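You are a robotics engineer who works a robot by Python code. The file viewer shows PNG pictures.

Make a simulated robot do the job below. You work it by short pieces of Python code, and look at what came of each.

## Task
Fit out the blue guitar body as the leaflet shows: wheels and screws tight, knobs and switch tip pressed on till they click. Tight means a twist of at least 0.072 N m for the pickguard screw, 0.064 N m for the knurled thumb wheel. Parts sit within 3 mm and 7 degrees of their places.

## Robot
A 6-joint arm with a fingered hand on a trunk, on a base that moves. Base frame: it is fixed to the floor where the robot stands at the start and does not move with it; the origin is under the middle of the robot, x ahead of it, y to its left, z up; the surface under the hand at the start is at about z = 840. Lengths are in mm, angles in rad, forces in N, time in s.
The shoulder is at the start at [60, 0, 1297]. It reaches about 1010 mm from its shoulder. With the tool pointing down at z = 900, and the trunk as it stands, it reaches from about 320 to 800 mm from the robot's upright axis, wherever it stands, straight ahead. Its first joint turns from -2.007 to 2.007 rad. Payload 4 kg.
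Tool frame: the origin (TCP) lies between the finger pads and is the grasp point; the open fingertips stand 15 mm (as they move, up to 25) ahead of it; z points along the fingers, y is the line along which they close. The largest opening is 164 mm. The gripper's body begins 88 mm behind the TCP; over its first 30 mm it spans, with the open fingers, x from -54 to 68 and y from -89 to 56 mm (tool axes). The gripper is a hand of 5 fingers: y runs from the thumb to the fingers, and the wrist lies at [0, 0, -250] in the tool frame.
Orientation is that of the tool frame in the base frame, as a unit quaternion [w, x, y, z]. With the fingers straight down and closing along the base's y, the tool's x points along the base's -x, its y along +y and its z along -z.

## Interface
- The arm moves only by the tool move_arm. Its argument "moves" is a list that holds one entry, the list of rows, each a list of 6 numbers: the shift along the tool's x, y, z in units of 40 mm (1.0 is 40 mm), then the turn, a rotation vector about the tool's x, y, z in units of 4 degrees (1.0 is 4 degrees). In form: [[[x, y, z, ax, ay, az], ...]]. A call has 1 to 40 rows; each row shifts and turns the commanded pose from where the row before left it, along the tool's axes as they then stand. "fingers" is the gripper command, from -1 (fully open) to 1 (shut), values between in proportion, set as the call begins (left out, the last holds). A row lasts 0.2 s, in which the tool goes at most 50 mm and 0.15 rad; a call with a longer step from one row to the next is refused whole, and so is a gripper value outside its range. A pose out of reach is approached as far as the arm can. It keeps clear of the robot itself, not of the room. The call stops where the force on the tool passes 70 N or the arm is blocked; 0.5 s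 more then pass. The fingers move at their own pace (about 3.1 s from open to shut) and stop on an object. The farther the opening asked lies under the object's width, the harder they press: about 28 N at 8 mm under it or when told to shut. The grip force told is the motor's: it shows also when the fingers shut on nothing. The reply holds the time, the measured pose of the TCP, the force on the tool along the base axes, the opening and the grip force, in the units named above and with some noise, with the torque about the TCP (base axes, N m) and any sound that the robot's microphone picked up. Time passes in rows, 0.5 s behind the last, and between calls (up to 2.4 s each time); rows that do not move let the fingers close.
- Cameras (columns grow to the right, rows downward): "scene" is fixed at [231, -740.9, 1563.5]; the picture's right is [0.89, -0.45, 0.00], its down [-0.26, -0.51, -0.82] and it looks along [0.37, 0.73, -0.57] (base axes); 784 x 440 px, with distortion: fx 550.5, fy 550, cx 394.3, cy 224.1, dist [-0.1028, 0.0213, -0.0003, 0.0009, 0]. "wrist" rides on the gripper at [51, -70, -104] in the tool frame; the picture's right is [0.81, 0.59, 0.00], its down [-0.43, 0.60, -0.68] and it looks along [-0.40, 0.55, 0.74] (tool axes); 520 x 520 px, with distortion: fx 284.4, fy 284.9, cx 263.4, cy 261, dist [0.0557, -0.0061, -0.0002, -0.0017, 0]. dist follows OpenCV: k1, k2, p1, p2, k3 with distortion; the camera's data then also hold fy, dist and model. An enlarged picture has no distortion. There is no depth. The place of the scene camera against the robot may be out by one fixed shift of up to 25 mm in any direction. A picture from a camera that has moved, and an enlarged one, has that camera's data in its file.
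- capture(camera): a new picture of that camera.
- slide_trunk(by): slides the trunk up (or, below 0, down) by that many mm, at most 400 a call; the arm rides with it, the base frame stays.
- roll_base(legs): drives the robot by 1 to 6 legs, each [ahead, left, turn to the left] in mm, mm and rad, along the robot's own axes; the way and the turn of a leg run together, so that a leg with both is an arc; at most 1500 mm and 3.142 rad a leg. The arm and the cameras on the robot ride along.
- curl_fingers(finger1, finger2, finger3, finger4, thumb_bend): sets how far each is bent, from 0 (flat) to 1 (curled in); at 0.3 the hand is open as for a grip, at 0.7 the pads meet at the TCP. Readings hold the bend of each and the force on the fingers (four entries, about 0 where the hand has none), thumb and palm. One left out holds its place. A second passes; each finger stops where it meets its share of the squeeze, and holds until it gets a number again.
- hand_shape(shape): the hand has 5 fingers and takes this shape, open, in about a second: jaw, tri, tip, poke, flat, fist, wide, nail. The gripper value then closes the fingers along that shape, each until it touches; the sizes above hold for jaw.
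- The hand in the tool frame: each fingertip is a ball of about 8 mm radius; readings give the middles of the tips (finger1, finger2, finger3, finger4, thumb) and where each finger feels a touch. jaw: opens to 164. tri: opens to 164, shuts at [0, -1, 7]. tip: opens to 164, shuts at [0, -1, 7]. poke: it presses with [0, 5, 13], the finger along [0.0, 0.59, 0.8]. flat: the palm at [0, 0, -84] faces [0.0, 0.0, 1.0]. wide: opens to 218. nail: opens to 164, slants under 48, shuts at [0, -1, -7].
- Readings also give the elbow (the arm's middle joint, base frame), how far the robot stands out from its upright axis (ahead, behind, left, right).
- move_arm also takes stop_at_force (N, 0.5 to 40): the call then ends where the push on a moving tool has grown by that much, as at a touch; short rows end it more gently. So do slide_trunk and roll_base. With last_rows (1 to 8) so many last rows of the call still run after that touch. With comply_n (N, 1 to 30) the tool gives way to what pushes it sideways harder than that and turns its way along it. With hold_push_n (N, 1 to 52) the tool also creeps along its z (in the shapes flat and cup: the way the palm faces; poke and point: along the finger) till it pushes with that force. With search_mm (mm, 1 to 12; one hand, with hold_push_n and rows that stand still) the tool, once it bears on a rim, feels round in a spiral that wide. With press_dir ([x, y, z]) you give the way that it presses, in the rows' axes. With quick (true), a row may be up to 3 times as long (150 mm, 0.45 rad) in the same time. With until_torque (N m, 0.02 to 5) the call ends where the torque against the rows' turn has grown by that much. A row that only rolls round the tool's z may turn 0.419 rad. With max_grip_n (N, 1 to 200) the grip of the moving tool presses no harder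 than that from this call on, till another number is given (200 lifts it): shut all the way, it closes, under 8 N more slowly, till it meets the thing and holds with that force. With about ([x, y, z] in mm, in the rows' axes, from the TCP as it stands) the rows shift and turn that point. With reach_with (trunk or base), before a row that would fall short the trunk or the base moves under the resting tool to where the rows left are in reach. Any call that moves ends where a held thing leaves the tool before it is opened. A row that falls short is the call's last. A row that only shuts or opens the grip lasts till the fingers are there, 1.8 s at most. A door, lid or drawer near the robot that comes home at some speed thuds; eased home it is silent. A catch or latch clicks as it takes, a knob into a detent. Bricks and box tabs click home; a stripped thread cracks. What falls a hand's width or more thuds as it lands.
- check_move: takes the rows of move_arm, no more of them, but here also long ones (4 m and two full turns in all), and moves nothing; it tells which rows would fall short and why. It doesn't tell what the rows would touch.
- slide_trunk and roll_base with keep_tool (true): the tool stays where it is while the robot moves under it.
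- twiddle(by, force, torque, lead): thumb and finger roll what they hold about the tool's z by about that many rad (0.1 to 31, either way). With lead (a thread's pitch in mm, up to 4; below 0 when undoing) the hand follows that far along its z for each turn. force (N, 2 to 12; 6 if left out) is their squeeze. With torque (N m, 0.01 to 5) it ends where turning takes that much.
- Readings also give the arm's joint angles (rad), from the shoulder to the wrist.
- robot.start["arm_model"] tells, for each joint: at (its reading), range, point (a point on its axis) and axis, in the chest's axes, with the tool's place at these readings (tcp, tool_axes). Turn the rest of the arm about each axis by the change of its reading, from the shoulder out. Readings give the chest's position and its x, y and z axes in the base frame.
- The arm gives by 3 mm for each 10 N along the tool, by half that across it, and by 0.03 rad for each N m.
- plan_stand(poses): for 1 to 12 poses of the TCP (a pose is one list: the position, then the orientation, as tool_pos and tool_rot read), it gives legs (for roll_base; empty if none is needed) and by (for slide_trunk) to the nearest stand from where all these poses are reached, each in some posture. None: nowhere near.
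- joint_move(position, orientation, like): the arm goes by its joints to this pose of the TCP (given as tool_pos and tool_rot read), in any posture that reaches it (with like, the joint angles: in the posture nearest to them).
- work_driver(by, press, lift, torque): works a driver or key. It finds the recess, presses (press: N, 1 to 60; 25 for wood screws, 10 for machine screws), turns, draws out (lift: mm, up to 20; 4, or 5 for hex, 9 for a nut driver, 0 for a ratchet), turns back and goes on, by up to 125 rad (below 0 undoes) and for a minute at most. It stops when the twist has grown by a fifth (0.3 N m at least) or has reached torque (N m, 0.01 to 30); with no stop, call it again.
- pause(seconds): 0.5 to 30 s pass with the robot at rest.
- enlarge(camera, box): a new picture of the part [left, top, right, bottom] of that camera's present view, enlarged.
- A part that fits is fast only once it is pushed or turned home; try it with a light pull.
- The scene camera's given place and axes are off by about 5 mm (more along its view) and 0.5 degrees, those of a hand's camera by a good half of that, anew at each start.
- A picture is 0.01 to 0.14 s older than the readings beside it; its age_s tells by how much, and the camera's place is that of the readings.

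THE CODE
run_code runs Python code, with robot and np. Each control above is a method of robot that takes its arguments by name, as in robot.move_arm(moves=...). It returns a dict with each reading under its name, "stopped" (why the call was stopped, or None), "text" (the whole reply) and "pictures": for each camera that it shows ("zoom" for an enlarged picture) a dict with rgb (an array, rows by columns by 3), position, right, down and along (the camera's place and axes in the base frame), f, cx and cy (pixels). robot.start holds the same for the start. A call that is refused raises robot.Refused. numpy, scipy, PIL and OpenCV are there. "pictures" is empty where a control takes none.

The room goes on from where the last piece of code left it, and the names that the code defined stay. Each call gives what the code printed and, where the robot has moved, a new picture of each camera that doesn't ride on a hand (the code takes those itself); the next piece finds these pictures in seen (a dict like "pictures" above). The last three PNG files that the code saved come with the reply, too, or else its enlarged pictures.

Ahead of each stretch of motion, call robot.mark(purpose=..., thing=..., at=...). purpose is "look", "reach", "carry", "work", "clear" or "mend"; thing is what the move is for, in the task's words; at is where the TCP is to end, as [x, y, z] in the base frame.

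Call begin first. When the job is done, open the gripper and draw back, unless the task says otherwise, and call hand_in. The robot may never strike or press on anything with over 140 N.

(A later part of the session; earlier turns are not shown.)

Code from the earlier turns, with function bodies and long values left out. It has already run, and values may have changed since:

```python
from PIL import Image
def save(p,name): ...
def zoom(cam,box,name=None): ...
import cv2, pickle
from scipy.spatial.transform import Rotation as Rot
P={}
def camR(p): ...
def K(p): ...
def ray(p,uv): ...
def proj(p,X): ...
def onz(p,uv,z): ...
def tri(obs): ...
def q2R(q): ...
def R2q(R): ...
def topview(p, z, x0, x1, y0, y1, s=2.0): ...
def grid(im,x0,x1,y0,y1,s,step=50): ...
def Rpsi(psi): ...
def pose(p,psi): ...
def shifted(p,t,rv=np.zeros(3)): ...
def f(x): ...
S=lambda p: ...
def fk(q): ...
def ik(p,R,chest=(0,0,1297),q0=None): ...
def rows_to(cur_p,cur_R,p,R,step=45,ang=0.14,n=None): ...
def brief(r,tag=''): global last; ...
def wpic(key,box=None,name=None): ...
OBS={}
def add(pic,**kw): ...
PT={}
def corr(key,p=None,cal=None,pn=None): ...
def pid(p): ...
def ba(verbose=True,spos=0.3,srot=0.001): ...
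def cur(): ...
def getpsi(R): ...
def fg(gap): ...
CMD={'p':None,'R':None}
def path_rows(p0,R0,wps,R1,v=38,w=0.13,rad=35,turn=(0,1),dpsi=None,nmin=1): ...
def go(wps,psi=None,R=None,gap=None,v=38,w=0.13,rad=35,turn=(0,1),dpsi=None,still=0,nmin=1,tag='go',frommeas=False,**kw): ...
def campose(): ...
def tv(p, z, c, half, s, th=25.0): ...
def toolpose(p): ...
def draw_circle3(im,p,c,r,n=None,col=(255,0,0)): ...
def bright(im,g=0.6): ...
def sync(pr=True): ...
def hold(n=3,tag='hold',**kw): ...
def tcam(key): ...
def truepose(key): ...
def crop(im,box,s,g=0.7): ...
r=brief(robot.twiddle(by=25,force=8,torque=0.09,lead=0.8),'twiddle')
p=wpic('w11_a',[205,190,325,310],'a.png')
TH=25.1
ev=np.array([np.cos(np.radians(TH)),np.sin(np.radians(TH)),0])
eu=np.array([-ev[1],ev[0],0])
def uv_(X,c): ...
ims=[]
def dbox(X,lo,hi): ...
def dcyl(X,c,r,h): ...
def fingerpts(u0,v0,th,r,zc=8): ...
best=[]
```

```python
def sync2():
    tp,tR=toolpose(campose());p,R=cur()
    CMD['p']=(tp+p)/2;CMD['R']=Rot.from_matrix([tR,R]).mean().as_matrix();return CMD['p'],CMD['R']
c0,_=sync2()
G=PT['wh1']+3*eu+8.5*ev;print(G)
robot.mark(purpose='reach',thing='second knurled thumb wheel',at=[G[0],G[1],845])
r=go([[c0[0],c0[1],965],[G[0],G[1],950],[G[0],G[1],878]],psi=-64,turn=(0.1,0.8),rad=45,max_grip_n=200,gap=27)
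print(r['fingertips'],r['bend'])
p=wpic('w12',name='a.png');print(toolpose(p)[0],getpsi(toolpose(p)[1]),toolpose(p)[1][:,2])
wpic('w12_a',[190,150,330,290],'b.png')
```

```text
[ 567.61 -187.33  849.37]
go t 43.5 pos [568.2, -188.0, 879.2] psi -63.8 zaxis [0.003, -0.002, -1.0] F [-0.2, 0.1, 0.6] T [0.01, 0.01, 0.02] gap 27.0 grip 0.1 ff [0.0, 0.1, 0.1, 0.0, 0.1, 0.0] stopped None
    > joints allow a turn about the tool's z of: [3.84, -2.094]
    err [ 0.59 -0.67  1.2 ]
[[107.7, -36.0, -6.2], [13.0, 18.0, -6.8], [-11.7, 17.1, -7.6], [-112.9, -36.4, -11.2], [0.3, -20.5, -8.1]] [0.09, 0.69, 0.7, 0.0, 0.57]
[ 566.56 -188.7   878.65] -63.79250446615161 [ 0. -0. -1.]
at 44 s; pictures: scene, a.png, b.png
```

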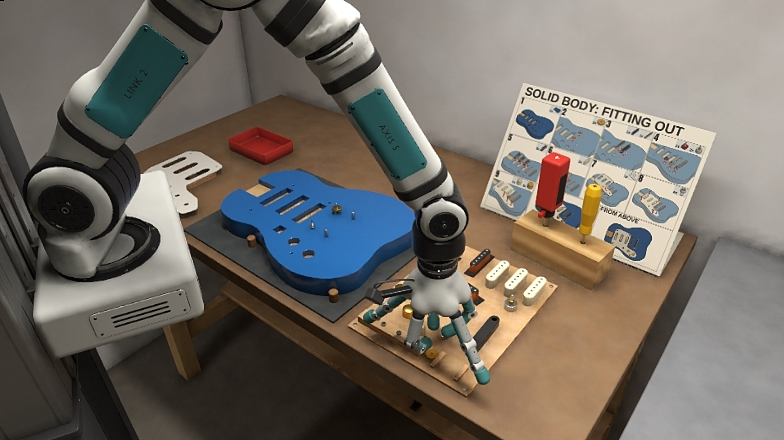

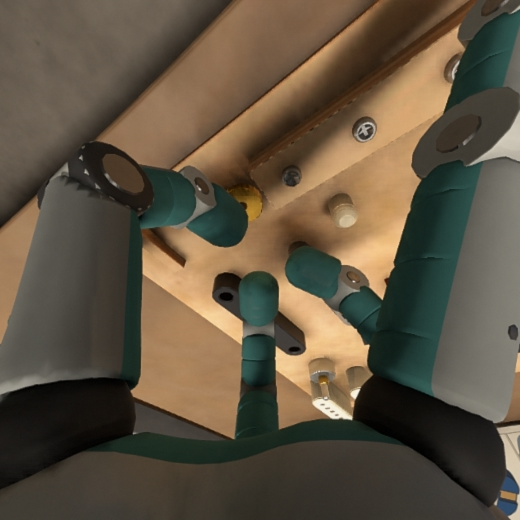

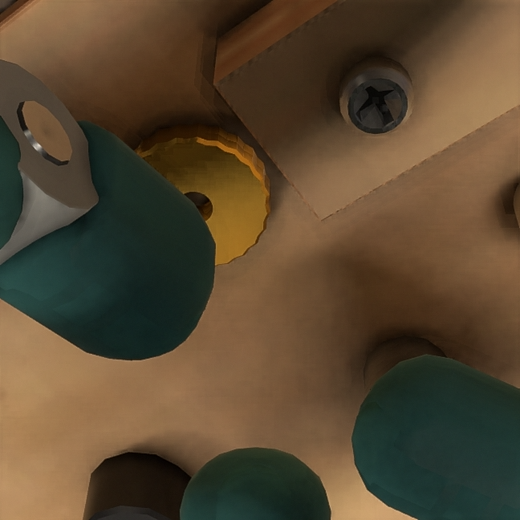

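```python
add('w12_a',sc4=(378,103),wh1=(196,206.5))
wpic('w12_b',[200,255,330,385],'a.png');wpic('w12_c',[300,95,430,225],'b.png')
ba(verbose=['wh1','sc4'],spos=0.5,srot=0.002)
tp,tR=truepose('w12_a');print(tp,'wheel in tool',tR.T@(PT['wh1']-tp),onz(tcam('w12_a'),(196,206.5),tp[2]-PT['wh1'][2]))
```

```text
wrist [ 2.6  -1.34  0.45] [ 0.13 -0.09 -0.17] sd [0.71 1.09 1.3 ] [0.12 0.13 0.12]
scene [ -1.78   8.2  -19.97] [0.27 0.14 0.62] cost 32.03106542160613 299
  off w_tray tlN [0.48 3.9 ]
sc4 [ 541.77 -167.94  862.17] +- [0.58 0.56 1.73]
wh1 [ 559.74 -195.2   849.92] +- [0.56 0.6  1.6 ]
[ 566.6  -188.13  878.65] wheel in tool [-3.19 -9.34 28.71] [-3.19 -9.4  28.72]
at 44 s; pictures: a.png, b.png
```

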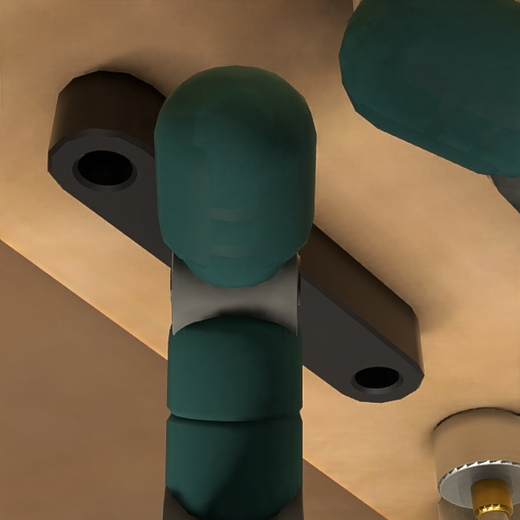

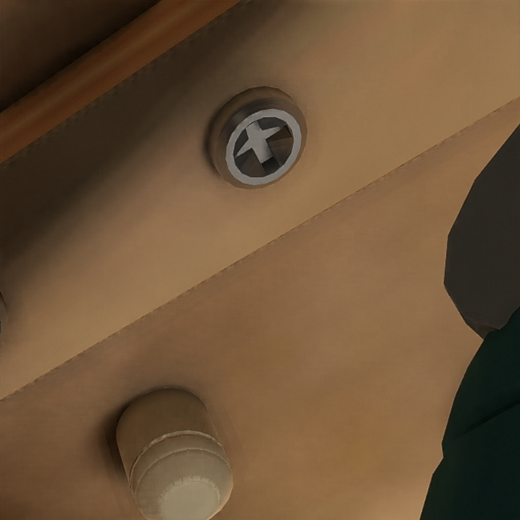

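```python
add('w12_b',tlN=(106,168),tlF=(377,378));add('w12_c',sc3=(263,146),tipT=(190,499))
ba(verbose=['wh1','sc4','nSE','postN','postF','h_FR'],spos=0.5,srot=0.002)
tp,tR=truepose('w12_a');w_=tR.T@(PT['wh1']-tp);print(tp,'wheel in tool',w_)
d=tR@np.array([w_[0]+3,w_[1]+8.5,0]);d[2]=0;print(d)
c0=CMD['p'].copy()
robot.mark(purpose='reach',thing='second knurled thumb wheel',at=[566,-189,845])
r=go([c0+d+[0,0,-12]],gap=44,v=6,nmin=4)
r=go([c0+d+[0,0,-38]],v=2.5,stop_at_force=2.5)
print(r['fingertips'],r['bend'])
p=wpic('w13_a',[170,170,350,350],'a.png');print(toolpose(p)[0])
zoom('scene',[385,315,515,388],'b.png')
```

```text
wrist [ 2.81 -1.28  0.75] [ 0.12 -0.13 -0.17] sd [0.66 1.08 1.24] [0.11 0.12 0.12]
scene [ -1.67   8.88 -20.47] [0.28 0.14 0.61] cost 34.36914725848078 307
  off w_tray tlN [0.57 3.95]
h_FR [555.14 264.24 888.32] +- [0.86 0.73 1.79]
nSE [ 571.96 -278.41  845.41] +- [0.59 0.6  1.7 ]
postF [555.55 218.85 911.51] +- [0.77 0.64 1.58]
postN [488.38 187.08 911.48] +- [0.75 0.7  1.57]
sc4 [ 541.69 -167.89  862.4 ] +- [0.57 0.55 1.7 ]
wh1 [ 559.7  -195.04  850.04] +- [0.55 0.56 1.58]
[ 566.59 -188.19  878.29] wheel in tool [-2.98 -9.25 28.26]
[-0.68 -0.31  0.  ]
go t 44.8 pos [567.4, -187.8, 866.5] psi -63.8 zaxis [0.003, -0.002, -1.0] F [0.1, 0.0, 0.3] T [0.03, -0.02, -0.01] gap 46.1 grip 0.1 ff [0.1, 0.0, 0.1, 0.0, 0.0, 0.1] stopped None
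    > joints allow a turn about the tool's z of: [3.84, -2.094]
    err [ 0.48 -0.16  0.5 ]
go t 47.7 pos [566.6, -188.2, 847.2] psi -63.8 zaxis [0.002, -0.001, -1.0] F [-0.9, 0.6, 1.7] T [0.12, 0.13, 0.02] gap 40.3 grip 8.1 ff [1.3, 0.1, 0.0, 0.0, 0.0, 0.1] stopped stopped in row 12: the force on the tool changed by as much as was asked; the commanded pose now lies on the row's line, as far along as the tool got
    > touch: [[108.0, -35.1, 0.0], -, -, -, -]
    > joints allow a turn about the tool's z of: [3.84, -2.094]
    > stopped in row 12: the force on the tool changed by as much as was asked; the commanded pose now lies on the row's line, as far along as the tool got
[[107.8, -35.4, -7.5], [15.8, 21.0, -8.8], [-15.3, 21.7, -8.3], [-107.7, -34.4, -6.2], [0.0, -26.8, -8.3]] [0.1, 0.68, 0.68, 0.1, 0.54]
[ 565.02 -187.76  844.42]
at 48 s; pictures: scene, a.png, b.png
```

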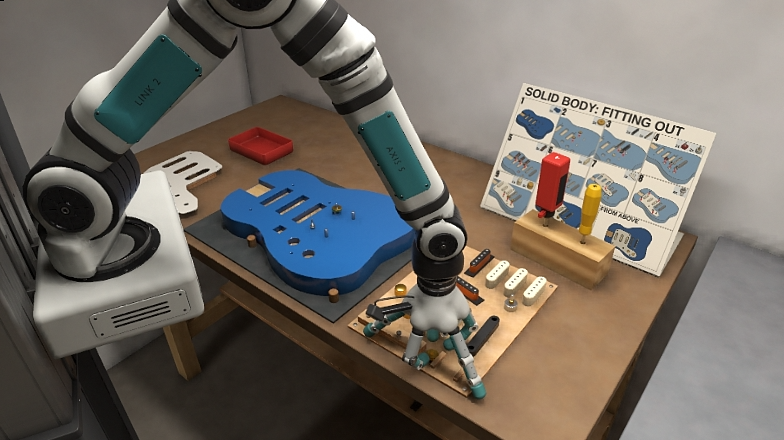

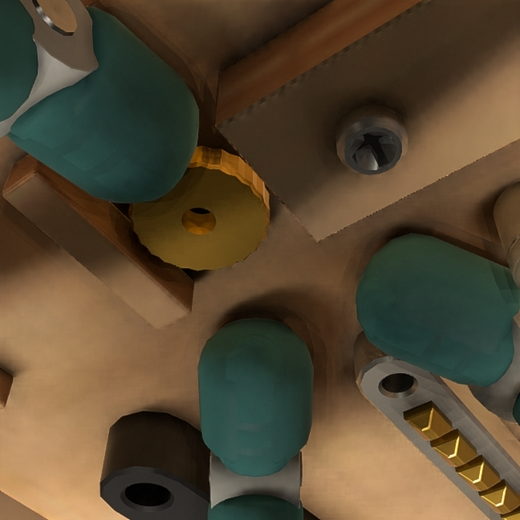

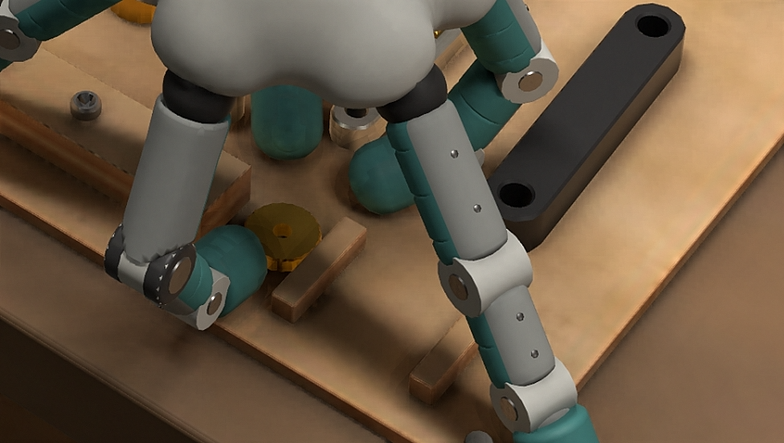

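```python
robot.mark(purpose='reach',thing='second knurled thumb wheel',at=[566,-188,845])
r=hold(1,gap=0,max_grip_n=6);print(r['fingertips'],r['bend'])
p=wpic('w14_a',[195,185,335,325],'a.png');print(toolpose(p)[0])
zoom('scene',[385,315,515,388],'b.png')
```

```text
hold t 48.8 pos [566.5, -187.8, 847.6] psi -63.8 zaxis [0.004, -0.005, -1.0] F [-0.8, -0.5, 2.7] T [-0.01, -0.01, -0.01] gap 14.6 grip 0.0 ff [0.0, 0.0, 4.0, 0.1, 4.6, 0.1] stopped None
    > mean force: [-0.05, -0.07, 1.18]
    > touch: [-, -, [-9.3, 8.8, 0.0], -, [-3.7, -11.7, -0.3]]
    > joints allow a turn about the tool's z of: [3.84, -2.094]
[[110.8, -36.3, -10.1], [9.1, 11.6, -6.8], [-10.6, 14.3, -5.9], [-110.9, -35.8, -9.5], [0.0, -16.2, -5.4]] [0.0, 0.72, 0.71, 0.0, 0.6]
[ 566.13 -187.31  846.66]
at 49 s; pictures: scene, a.png, b.png
```

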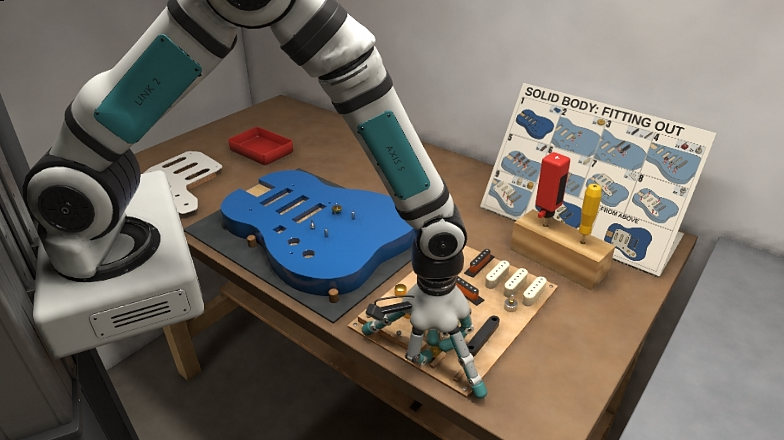

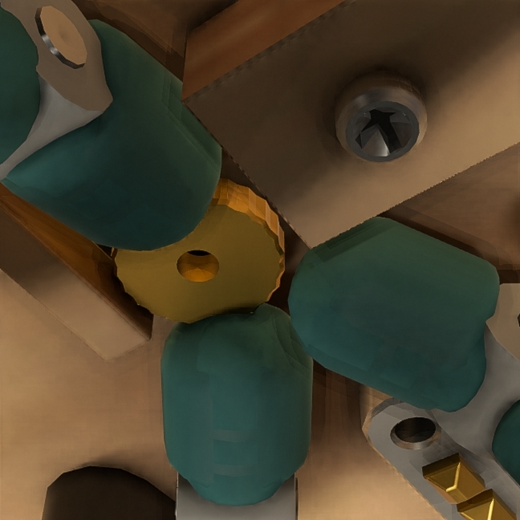

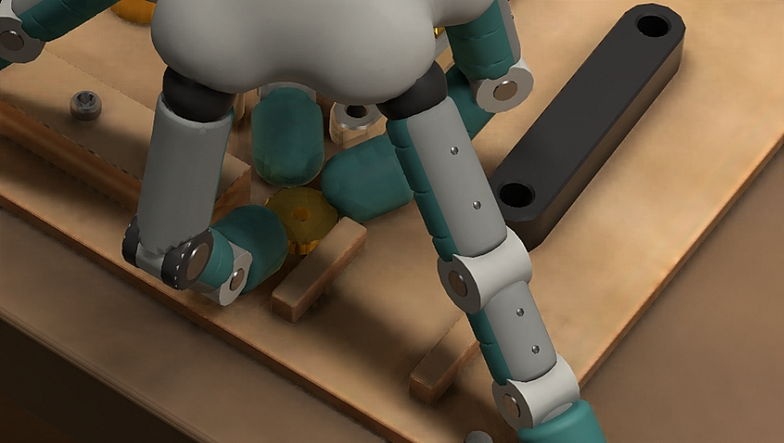

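```python
add('w13_a',sc4=(376,152),wh1=(199,221),tlN=(148,494),brN=(399,384))
add('w14_a',sc4=(385,132),wh1b=(198,265.5),brN=(414,431))
P['s14']=zoom('scene',[385,315,515,388]);add('s14',wh1b=(301,213))
ba(verbose=['wh1','wh1b','sc4'],spos=0.5,srot=0.002)
for k in('w13_a','w14_a'):
    tp,tR=truepose(k);print(tp,'wheel in tool',tR.T@(PT['wh1' if k=='w13_a' else 'wh1b']-tp))
wpic('w14',name='a.png')
```

```text
wrist [ 2.6  -0.95  1.19] [ 0.12 -0.07 -0.12] sd [0.57 1.06 1.2 ] [0.11 0.12 0.11]
scene [ -1.49   9.51 -21.11] [0.31 0.16 0.57] cost 43.64780315622266 335
  off w_tray tlN [0.57 3.92]
sc4 [ 541.92 -167.22  862.71] +- [0.49 0.44 1.64]
wh1 [ 559.81 -194.59  849.96] +- [0.46 0.47 1.56]
wh1b [ 567.28 -191.77  850.14] +- [0.55 0.49 1.58]
[ 565.82 -187.91  844.89] wheel in tool [-3.37 -8.32 -5.08]
[ 565.66 -187.51  846.43] wheel in tool [-4.56 -0.42 -3.68]
at 49 s; pictures: a.png
```

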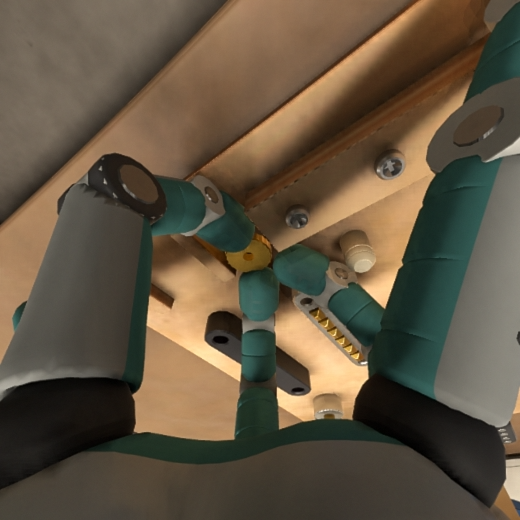

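```python
robot.mark(purpose='reach',thing='second knurled thumb wheel',at=[567.3,-191.3,845])
r=brief(robot.move_arm(moves=[[[0,0,0,0,0,0],[-2/40,0,0.3/40,0,0,0],[-2/40,-0.2/40,0.7/40,0,0,0]]],fingers=fg(27)),'centre');print(r['fingertips'],r['bend'])
r=hold(1,gap=0,max_grip_n=6);print(r['fingertips'],r['bend'])
p=wpic('w15_a',[195,185,335,325],'a.png');print(toolpose(p)[0])
P['s15']=zoom('scene',[385,315,515,388],'b.png')
```

```text
centre t 51.0 pos [568.3, -193.0, 846.6] psi -63.8 zaxis [0.003, -0.002, -1.0] F [0.3, 0.4, 1.4] T [0.05, 0.01, 0.01] gap 27.0 grip 0.1 ff [0.0, 0.0, 0.7, 0.0, 0.5, 0.1] stopped None
    > touch: [-, -, [-12.3, 18.1, 1.5], -, [0.4, -21.3, 0.2]]
    > joints allow a turn about the tool's z of: [3.84, -2.094]
[[111.7, -36.3, -10.0], [13.6, 18.0, -8.1], [-13.5, 18.0, -6.4], [-108.8, -35.2, -7.6], [0.1, -21.6, -6.7]] [0.0, 0.69, 0.69, 0.05, 0.57]
hold t 51.7 pos [569.9, -191.6, 847.6] psi -63.8 zaxis [0.004, -0.005, -1.0] F [-0.8, 0.6, 2.6] T [0.0, 0.0, -0.02] gap 15.5 grip 2.9 ff [0.0, 1.8, 2.4, 0.0, 2.4, 0.0] stopped None
    > mean force: [0.15, -0.3, 1.5]
    > touch: [-, [6.7, 8.2, -3.0], [-8.1, 9.2, -3.1], -, [-1.0, -11.6, -3.8]]
    > joints allow a turn about the tool's z of: [3.84, -2.094]
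[[113.4, -36.9, -12.0], [9.9, 13.4, -7.5], [-10.2, 14.1, -6.8], [-108.8, -35.2, -7.6], [0.4, -15.7, -7.2]] [0.0, 0.72, 0.71, 0.05, 0.6]
[ 568.3  -191.12  846.07]
at 52 s; pictures: scene, a.png, b.png
```

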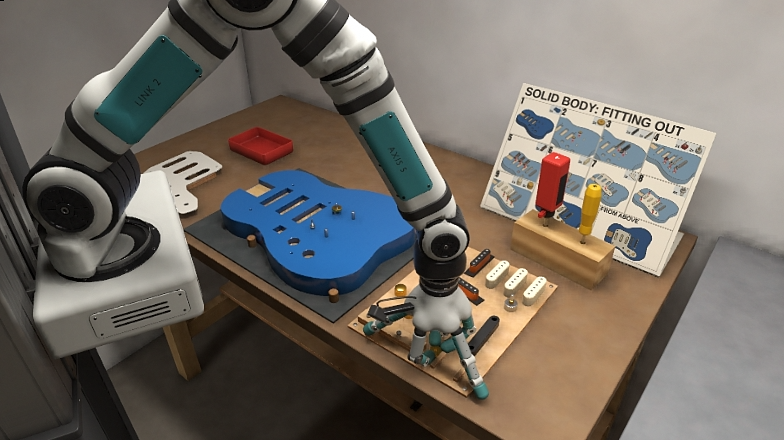

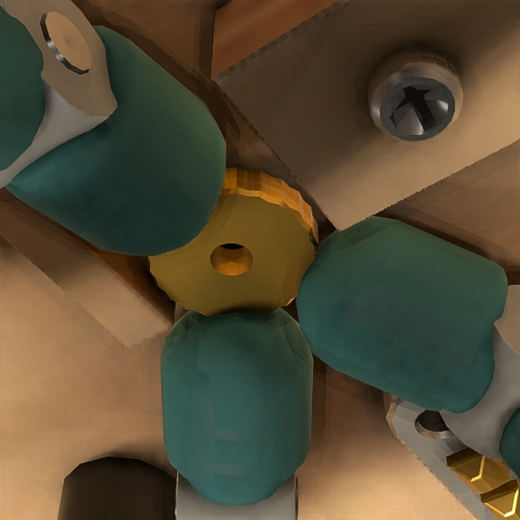

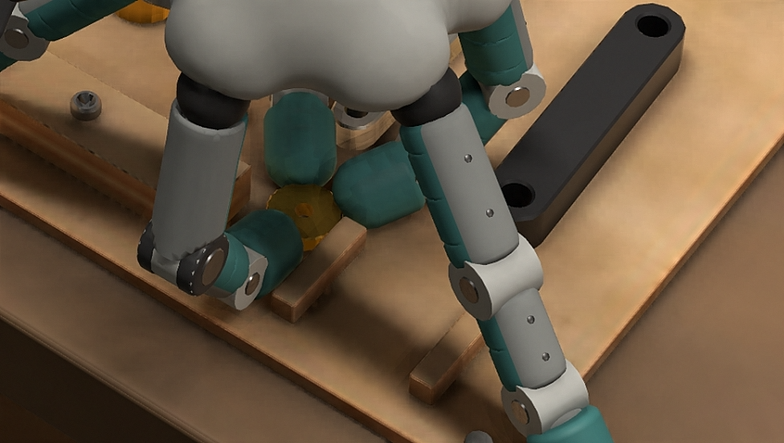

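```python
robot.mark(purpose='carry',thing='second knurled thumb wheel',at=[488.4,187,898])
r=brief(robot.move_arm(moves=[[[0,0,-a/40,0,0,0] for a in (1,2,3,5,7,8)]]),'lift');print(r['fingertips'],r['bend'])
p=wpic('w16_a',[195,185,335,325],'a.png');print(toolpose(p)[0])
```

```text
lift t 53.4 pos [569.8, -191.5, 871.7] psi -63.8 zaxis [0.004, -0.005, -1.0] F [-0.3, 0.6, 0.1] T [0.0, 0.01, -0.01] gap 15.6 grip 5.3 ff [0.0, 1.7, 2.9, 0.0, 4.5, 0.0] stopped None
    > touch: [-, [8.3, 6.9, -1.8], [-6.6, 9.2, -0.4], -, [-1.6, -10.7, -0.5]]
    > joints allow a turn about the tool's z of: [3.84, -2.094]
[[94.9, -31.5, 3.4], [9.0, 13.8, -8.4], [-8.4, 12.9, -6.8], [-99.5, -31.6, 0.5], [0.4, -15.7, -7.2]] [0.22, 0.72, 0.72, 0.17, 0.6]
[ 567.75 -189.44  869.9 ]
at 53 s; pictures: scene, a.png
```

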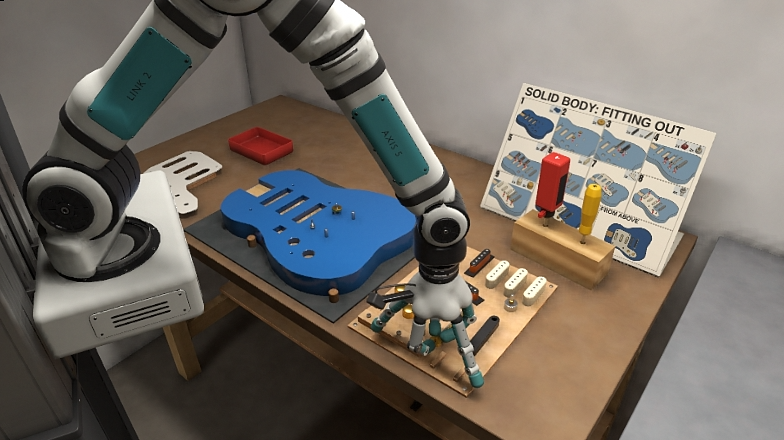

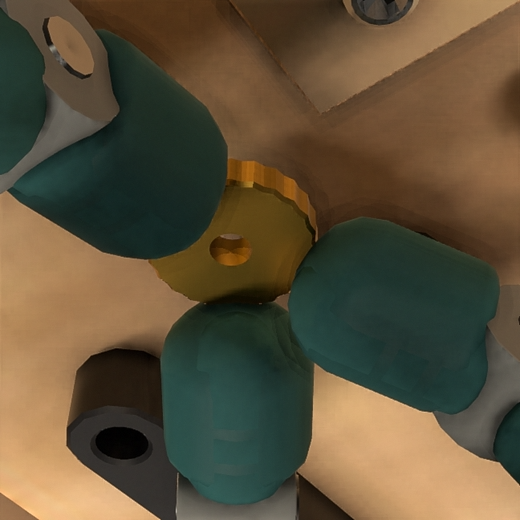

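```python
c0,_=sync2()
tc=tcam('w16_a');h=onz(tc,(230.5,250),-2.3);print(h)
G=PT['postN']-Rpsi(-64.5)@np.array([h[0],h[1],0])
robot.mark(purpose='carry',thing='second knurled thumb wheel',at=[G[0],G[1],902])
r=go([[c0[0],c0[1],950],[G[0],G[1],955],[G[0],G[1],921]],psi=-64.5,v=28,rad=40)
print(r['fingertips'],r['bend'])
p=wpic('w17_a',[205,180,325,300],'a.png');print(toolpose(p)[0])
P['s17']=zoom('scene',[250,180,380,253]);Image.fromarray(P['s17']['rgb'][100:320,220:550]).resize((990,660),Image.BICUBIC).save('b.png')
```

```text
[-0.41  0.79 -2.3 ]
go t 58.1 pos [488.5, 184.8, 921.8] psi -64.8 zaxis [0.001, -0.003, -1.0] F [0.1, 0.3, 0.6] T [-0.01, 0.01, 0.0] gap 16.3 grip 6.3 ff [0.1, 1.9, 3.7, 0.0, 5.6, 0.1] stopped None
    > touch: [-, [7.9, 6.6, -0.8], [-6.8, 8.7, -1.3], -, [-2.1, -10.8, -0.9]]
    > joints allow a turn about the tool's z of: [2.967, -2.967]
    err [ 0.63 -2.33  0.8 ]
[[87.8, -28.8, 5.0], [10.2, 13.0, -8.1], [-10.1, 13.6, -7.3], [-100.2, -31.8, 0.5], [-0.5, -15.7, -7.6]] [0.27, 0.72, 0.72, 0.17, 0.6]
[488.5  186.31 919.25]
at 58 s; pictures: scene, a.png, b.png
```

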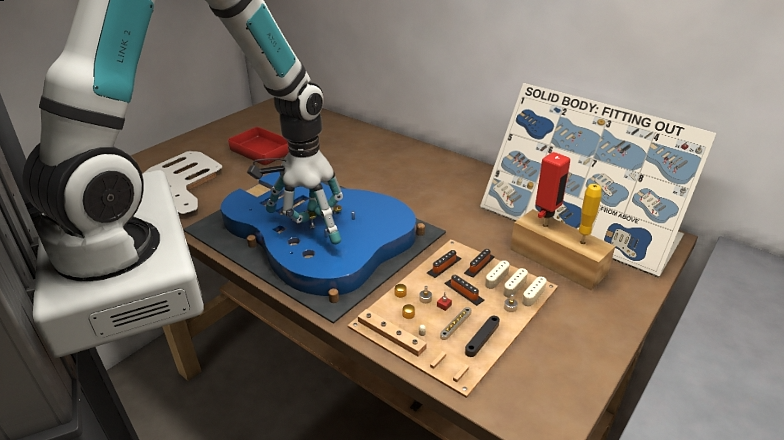

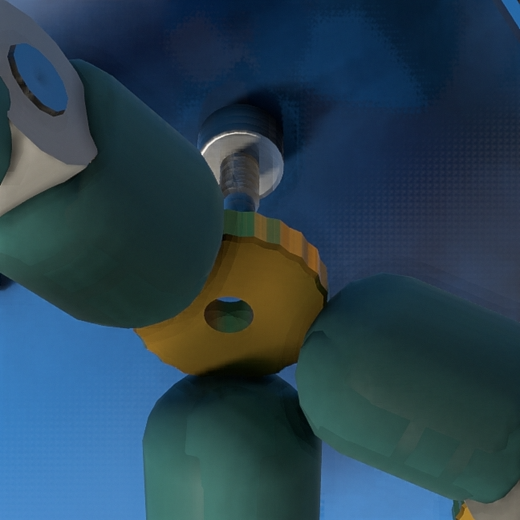

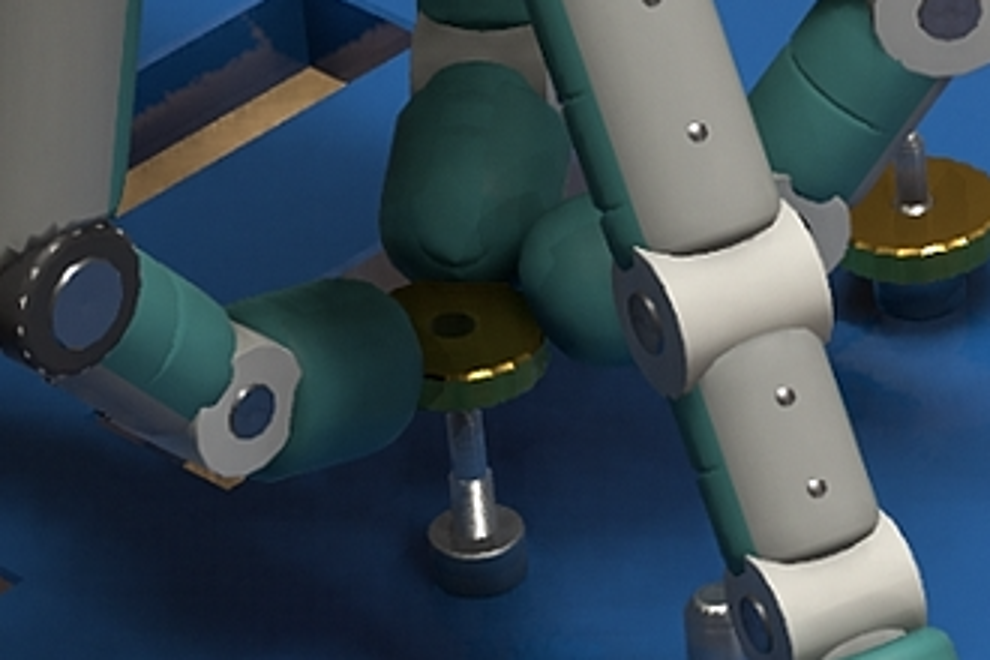

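```python
add('w17_a',held3=(229,314.5),colN=(242,166))
add('s17',held3=(220+453/3-0.33,100+324/3-0.33),colN=(220+476/3-0.33,100+531/3-0.33),postF=(220+909/3-0.33,100+133/3-0.33))
ba(verbose=['held3','postN','colN'],spos=0.6,srot=0.002)
tp,tR=truepose('w17_a');print(tp,'held in tool',tR.T@(PT['held3']-tp),'hole - post',PT['held3']-PT['postN'])
```

```text
wrist [ 2.62 -0.82  1.11] [ 0.12 -0.08 -0.12] sd [0.62 1.06 1.21] [0.11 0.12 0.11]
scene [ -1.66   9.45 -21.44] [0.33 0.14 0.56] cost 43.926572793789035 351
  off w_tray tlN [0.58 3.93]
colN [488.91 187.27 894.49] +- [0.75 0.64 1.57]
held3 [488.02 186.42 923.65] +- [0.84 0.65 1.56]
postN [488.91 187.31 911.9 ] +- [0.75 0.64 1.56]
[488.34 185.82 919.32] held in tool [ 0.67 -0.04 -4.33] hole - post [-0.89 -0.89 11.74]
at 58 s; pictures: none, as the robot has not moved
```

```python
c0=CMD['p'].copy()
r=go([c0+[0.9,0.9,-2.5],c0+[0.9,0.9,-16.5]],v=2,rad=1,stop_at_force=2.5)
print(r['fingertips'],r['bend'])
p=wpic('w18_a',[205,180,325,300],'a.png');print(toolpose(p)[0])
```

```text
go t 60.2 pos [490.7, 187.1, 913.6] psi -64.8 zaxis [0.001, -0.003, -1.0] F [0.6, -0.8, -0.8] T [0.0, 0.0, -0.02] gap 15.6 grip 4.4 ff [0.1, 0.6, 2.8, 0.0, 3.8, 0.1] stopped stopped in row 8: the force on the tool changed by as much as was asked; the commanded pose now lies on the row's line, as far along as the tool got
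    > touch: [-, [8.5, 7.8, -0.6], [-7.0, 9.0, 0.5], -, [-1.9, -9.9, -1.3]]
    > joints allow a turn about the tool's z of: [2.967, -2.967]
    > stopped in row 8: the force on the tool changed by as much as was asked; the commanded pose now lies on the row's line, as far along as the tool got
[[94.3, -31.6, 3.4], [9.3, 12.5, -7.3], [-10.1, 13.6, -7.3], [-100.2, -31.8, 0.5], [1.2, -15.1, -8.1]] [0.23, 0.72, 0.72, 0.17, 0.6]
[488.86 187.38 912.19]
at 60 s; pictures: scene, a.png
```

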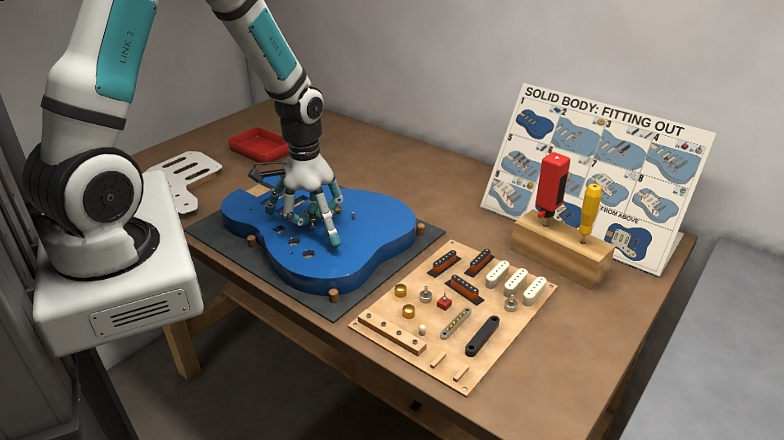

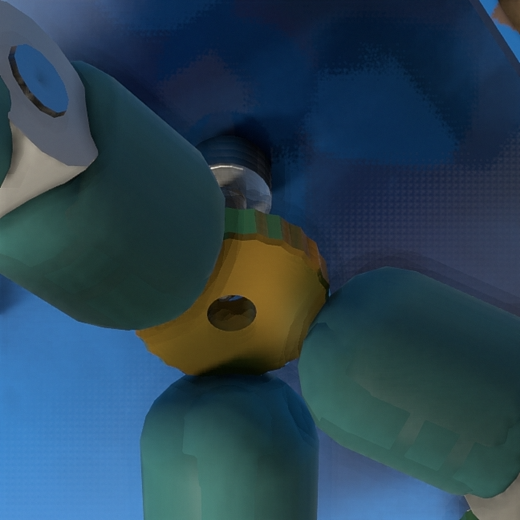

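```python
p=wpic('w18_b',[215,195,302,282]);Image.fromarray(cv2.resize(bright(p['rgb'],0.55),None,fx=1.7,fy=1.7,interpolation=cv2.INTER_CUBIC)).save('a.png')
P['s18']=zoom('scene',[250,180,380,253]);Image.fromarray(bright(P['s18']['rgb'][170:310,300:450],0.7)).resize((900,840),Image.BICUBIC).save('b.png')
```

```text
at 60 s; pictures: a.png, b.png
```

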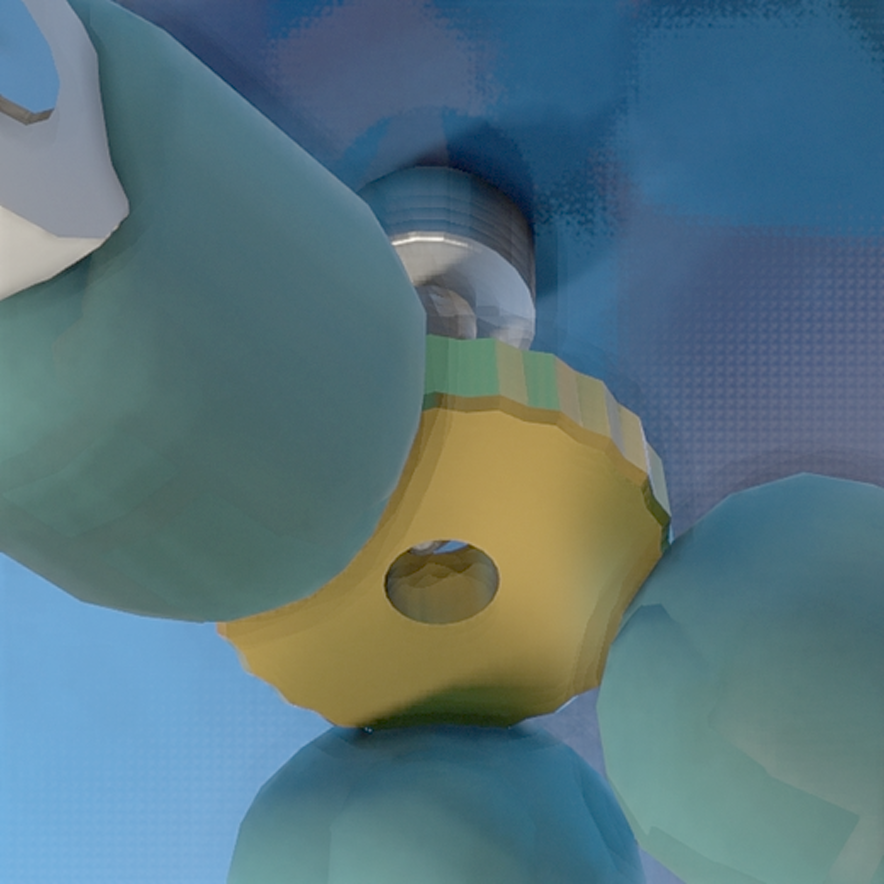

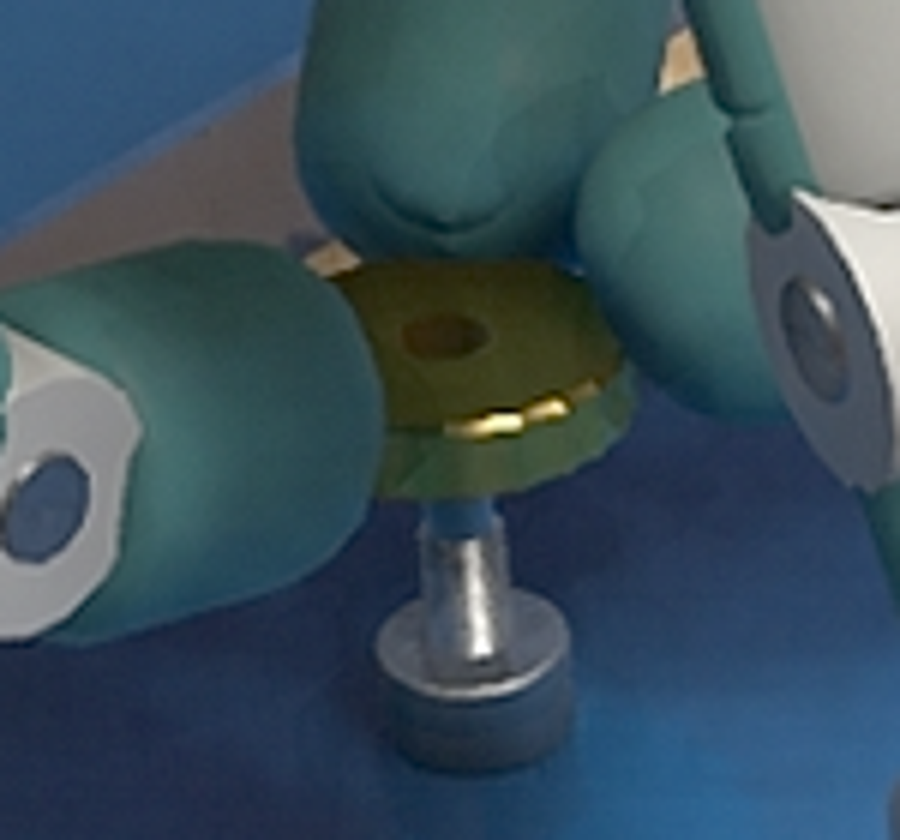

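```python
add('w18_b',held4=(442/1.7,582/1.7));add('s18',held4=(300+445/6-0.4,170+336/6-0.4))
X,_=tri([(corr('w18_b'),OBS[('w18_b','held4')]),(corr('s18'),OBS[('s18','held4')])]);print(X-PT['postN'],_)
rows=[[-0.5/40,-0.4/40,0.5/40,0,0,0]]+[[0,0,1.5/40,0,0,0]]*6
r=brief(robot.move_arm(moves=[rows],stop_at_force=4),'down');print(r['fingertips'],r['bend'])
p=wpic('w19_a',[205,180,325,300],'a.png');print(toolpose(p)[0])
```

```text
[0.32 0.78 3.48] [0.05 0.05]
down t 62.0 pos [491.4, 186.4, 905.7] psi -64.8 zaxis [0.001, -0.003, -1.0] F [0.4, 0.4, 0.1] T [0.01, 0.04, 0.02] gap 16.0 grip 4.8 ff [0.1, 1.2, 2.5, 0.0, 3.4, 0.0] stopped None
    > touch: [-, [9.5, 5.7, -1.1], [-6.1, 9.4, -1.5], -, [-1.8, -11.2, -0.4]]
    > joints allow a turn about the tool's z of: [2.967, -2.967]
[[97.0, -31.7, 1.6], [9.3, 13.1, -9.1], [-10.1, 13.6, -7.3], [-103.6, -33.8, -3.6], [0.3, -15.7, -7.3]] [0.2, 0.72, 0.72, 0.13, 0.6]
[490.13 186.28 904.14]
at 62 s; pictures: scene, a.png
```

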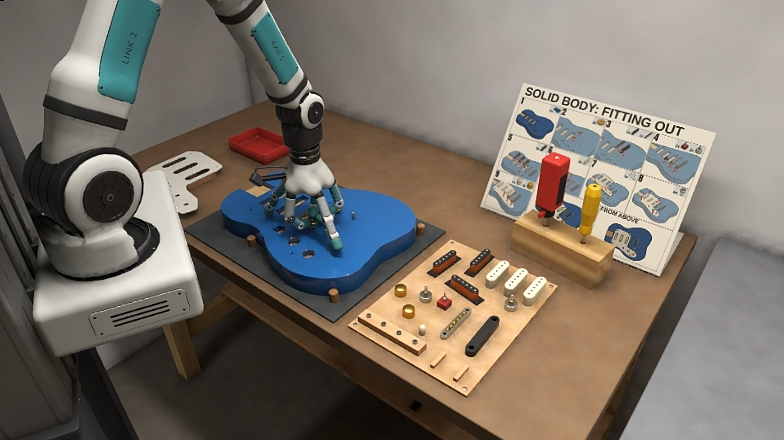

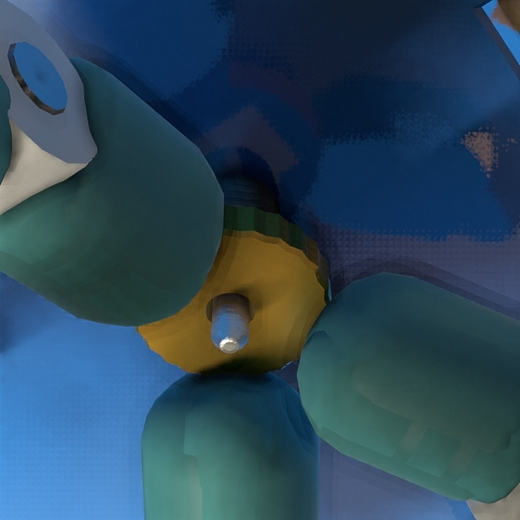

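```python
robot.mark(purpose='work',thing='second knurled thumb wheel',at=[488.9,187.3,916])
rows=[[0]*6,[0]*6]+[[0,0,-a/40,0,0,0] for a in (3,5,4)]
r=brief(robot.move_arm(moves=[rows],fingers=fg(30),max_grip_n=12),'release')
r=brief(robot.curl_fingers(finger1=0,finger2=0.61,finger3=0.61,finger4=0,thumb_bend=0.61),'curl');print(r['fingertips'],r['bend'])
p=wpic('w20_a',[170,140,350,320],'a.png');print(toolpose(p)[0])
P['s20']=zoom('scene',[250,180,380,253],'b.png')
```

```text
release t 64.1 pos [490.4, 186.9, 916.3] psi -64.8 zaxis [0.001, -0.003, -1.0] F [-0.6, -0.1, -0.2] T [0.02, -0.01, -0.02] gap 29.5 grip 0.1 ff [0.0, 0.1, 0.1, 0.1, 0.0, 0.0] stopped None
    > joints allow a turn about the tool's z of: [2.967, -2.967]
curl t 65.4 pos [490.3, 186.9, 915.8] psi -64.8 zaxis [0.001, -0.003, -1.0] F [0.4, -0.2, -1.2] T [0.0, 0.0, -0.01] gap 99.0 grip 0.1 ff [0.0, 0.1, 0.0, 0.0, 0.0, 0.1] stopped None
    > mean force: [0.07, 0.2, 0.15]
[[113.0, -36.0, -10.6], [9.3, 13.2, -3.8], [-8.6, 12.2, -5.2], [-111.4, -37.0, -10.6], [0.0, -17.5, -2.8]] [0.0, 0.71, 0.71, 0.0, 0.62]
[488.39 187.36 914.23]
at 65 s; pictures: scene, a.png, b.png
```

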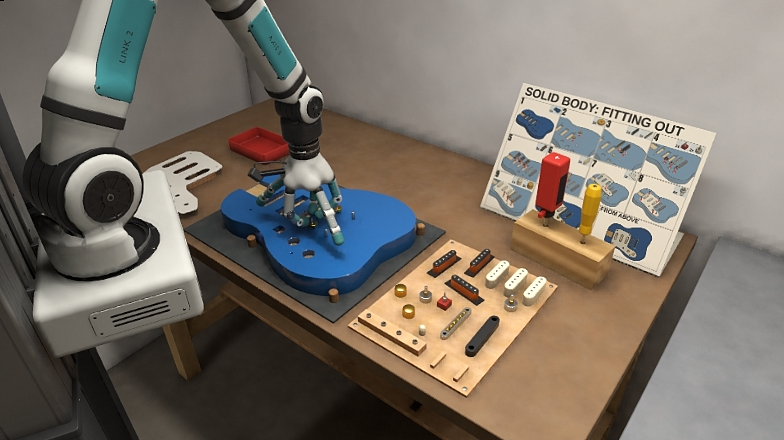

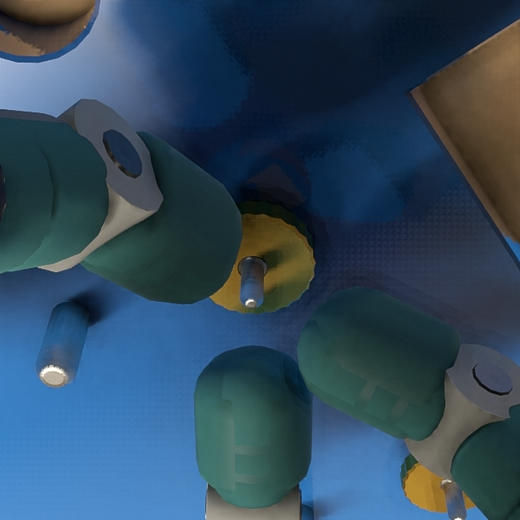

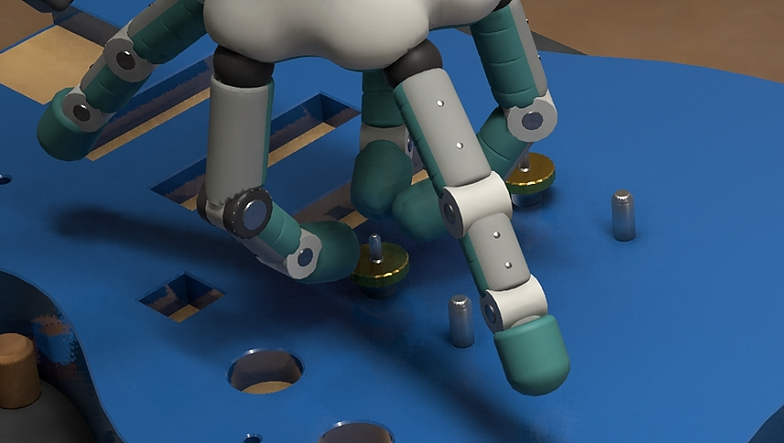

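```python
add('w20_a',postN=(250,303),whN0=(253,266),studN=(54,376));add('s20',postN=(375,236),whN0=(377,260),studN=(459,299),studF=(622,195))
ba(verbose=['whN0','postN','studN','studF','postF'],spos=0.6,srot=0.002)
robot.mark(purpose='work',thing='second knurled thumb wheel',at=[488.9,187.3,907])
r=brief(robot.move_arm(moves=[[[0,0,-a/40,0,0,0] for a in (4,7,4)]]),'up')
r=brief(robot.hand_shape(shape='tip'),'shape');print(r['fingertips'],r['bend'])
r=hold(1,gap=32);print(r['fingertips'],r['bend'])
p=wpic('w21_a',[170,140,350,320],'a.png');print(toolpose(p)[0])
P['s21']=zoom('scene',[250,180,380,253],'b.png')
```

```text
wrist [ 2.63 -0.84  1.15] [ 0.12 -0.09 -0.11] sd [0.61 1.06 1.2 ] [0.11 0.12 0.11]
scene [ -1.65   9.69 -21.4 ] [0.32 0.15 0.55] cost 44.70733514191687 381
  off w_tray tlN [0.58 3.93]
postF [556.01 218.87 911.81] +- [0.74 0.58 1.55]
postN [489.   187.23 911.73] +- [0.71 0.61 1.53]
studF [578.2  180.52 906.21] +- [0.73 0.92 1.51]
studN [504.09 145.91 906.2 ] +- [0.68 0.61 1.48]
whN0 [489.02 187.45 901.48] +- [0.79 0.64 1.57]
up t 66.5 pos [490.1, 186.5, 931.0] psi -64.8 zaxis [0.001, -0.003, -1.0] F [0.7, -0.5, 0.7] T [0.0, -0.04, -0.01] gap 99.0 grip 0.0 ff [0.1, 0.0, 0.1, 0.1, 0.1, 0.1] stopped None
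    > joints allow a turn about the tool's z of: [2.967, -2.967]
shape t 67.4 pos [489.9, 186.4, 931.0] psi -64.8 zaxis [0.001, -0.003, -1.0] F [0.3, 0.2, 0.5] T [0.02, -0.01, 0.01] gap 155.5 grip 0.0 ff [0.0, 0.0, 0.0, 0.0, 0.1, 0.1] stopped None
[[113.0, -36.0, -10.6], [51.7, 71.5, 7.2], [-51.5, 71.0, 6.5], [-111.9, -36.9, -9.8], [-0.2, -89.3, 6.9]] [0.0, 0.31, 0.31, 0.0, 0.32]
hold t 70.7 pos [489.9, 186.4, 931.0] psi -64.8 zaxis [0.001, -0.003, -1.0] F [-0.4, 0.9, 0.1] T [0.01, -0.03, -0.03] gap 33.7 grip 0.1 ff [0.0, 0.0, 0.0, 0.1, 0.1, 0.1] stopped None
    > mean force: [-0.07, 0.01, -0.16]
    > joints allow a turn about the tool's z of: [2.967, -2.967]
[[113.0, -36.0, -10.6], [13.1, 19.1, 6.2], [-13.1, 17.7, 6.2], [-111.0, -36.1, -8.8], [0.2, -25.2, 7.1]] [0.0, 0.63, 0.63, 0.0, 0.61]
[488.23 186.66 929.11]
at 71 s; pictures: scene, a.png, b.png
```

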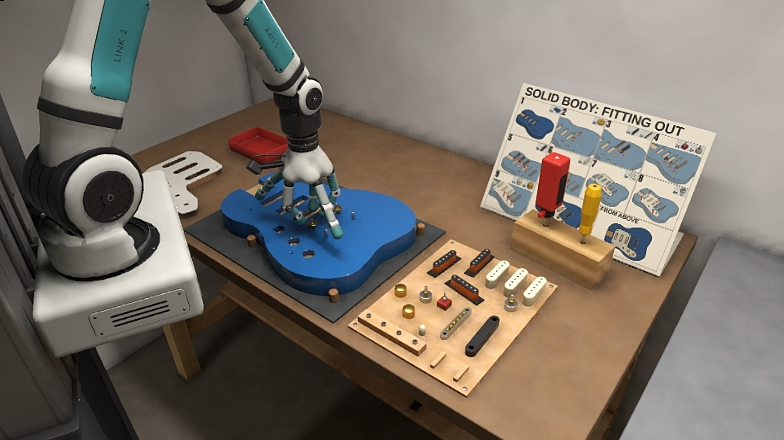

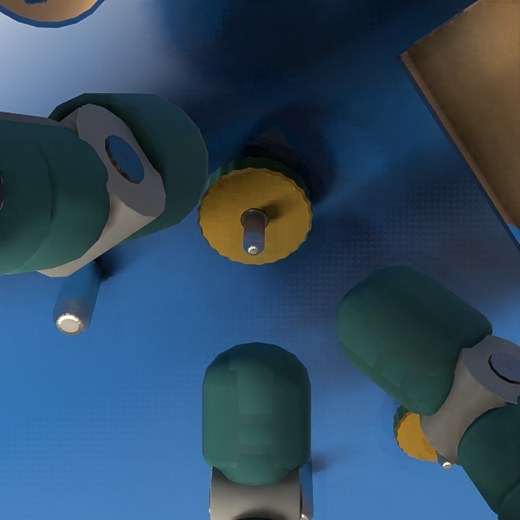

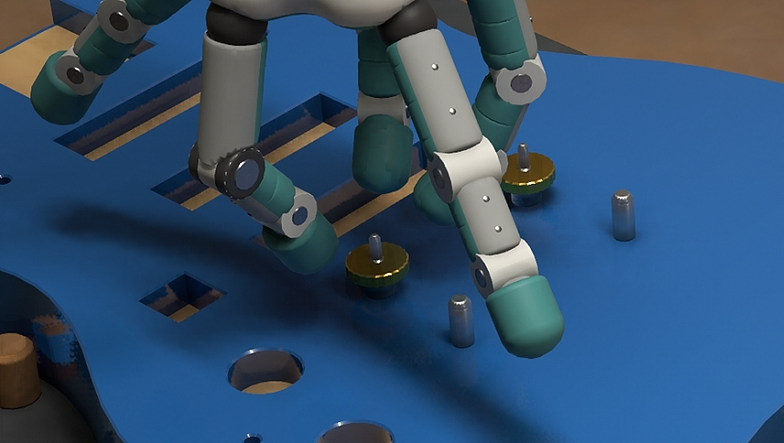

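```python
add('w21_a',postN=(252.5,251),whN0=(255,217),studN=(68.5,324),postF=(447,465))
ba(verbose=['whN0'],spos=0.6,srot=0.002)
tp,tR=truepose('w21_a');w_=tR.T@(PT['whN0']-tp);print(tp,w_,tR[:,2])
d=np.array([w_[0]-0.0,w_[1]+1.0,w_[2]+3.0-6.5]);print(d)
rows=[[d[0]/80,d[1]/80,d[2]*0.15/40,0,0,0],[d[0]/80,d[1]/80,d[2]*0.3/40,0,0,0]]+[[0,0,d[2]*a/40,0,0,0] for a in(0.25,0.2,0.1)]
r=brief(robot.move_arm(moves=[rows],fingers=fg(30)),'down')
r=hold(1,gap=0,max_grip_n=10);print(r['fingertips'],r['bend'])
r=brief(robot.curl_fingers(finger1=0,finger4=0),'curl');print(r['fingertips'],r['bend'])
p=wpic('w22_a',[170,140,350,320],'a.png');print(toolpose(p)[0])
P['s22']=zoom('scene',[250,180,380,253],'b.png')
```

```text
wrist [ 2.59 -0.83  1.09] [ 0.11 -0.08 -0.12] sd [0.61 1.06 1.2 ] [0.11 0.12 0.11]
scene [ -1.6    9.75 -21.45] [0.31 0.14 0.55] cost 45.7938307912393 395
  off w_tray tlN [0.58 3.94]
whN0 [488.95 187.35 901.48] +- [0.75 0.61 1.55]
[488.29 187.31 929.2 ] [-0.14  0.63 27.71] [ 0. -0. -1.]
[-0.14  1.63 24.21]
down t 72.2 pos [491.5, 187.7, 906.4] psi -64.8 zaxis [0.001, -0.003, -1.0] F [0.9, -0.1, -0.4] T [0.02, -0.01, -0.03] gap 30.0 grip 0.1 ff [0.0, 0.1, 0.0, 0.0, 0.0, 0.1] stopped None
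    > joints allow a turn about the tool's z of: [2.967, -2.967]
hold t 73.7 pos [491.4, 187.0, 908.6] psi -64.8 zaxis [0.001, -0.003, -1.0] F [-2.6, -0.1, -1.0] T [-0.02, 0.02, 0.0] gap 15.9 grip 10.2 ff [0.0, 5.5, 5.8, 0.0, 10.8, 0.0] stopped None
    > mean force: [-0.5, 0.09, 0.13]
    > touch: [-, [5.7, 6.4, 7.4], [-6.1, 7.8, 5.2], -, [-1.0, -12.0, 7.1]]
    > joints allow a turn about the tool's z of: [2.967, -2.967]
[[104.3, -32.8, -3.7], [9.0, 12.5, 6.6], [-8.7, 13.3, 5.7], [-102.0, -32.9, -2.0], [0.0, -17.3, 6.9]] [0.14, 0.67, 0.66, 0.16, 0.66]
curl t 74.6 pos [491.5, 187.0, 908.6] psi -64.8 zaxis [0.001, -0.003, -1.0] F [-2.6, -0.3, 0.4] T [-0.03, 0.0, -0.04] gap 93.9 grip 11.0 ff [0.0, 5.4, 5.6, 0.1, 10.9, 0.0] stopped None
    > mean force: [-2.1, 0.17, 0.2]
    > touch: [-, [5.1, 7.1, 7.2], [-6.2, 8.0, 5.9], -, [-0.9, -12.3, 7.5]]
[[106.2, -35.1, -6.3], [9.5, 12.7, 6.7], [-8.7, 13.3, 5.7], [-104.9, -33.8, -4.8], [0.0, -17.3, 6.9]] [0.12, 0.67, 0.66, 0.13, 0.66]
[490.43 187.05 905.88]
at 75 s; pictures: scene, a.png, b.png
```

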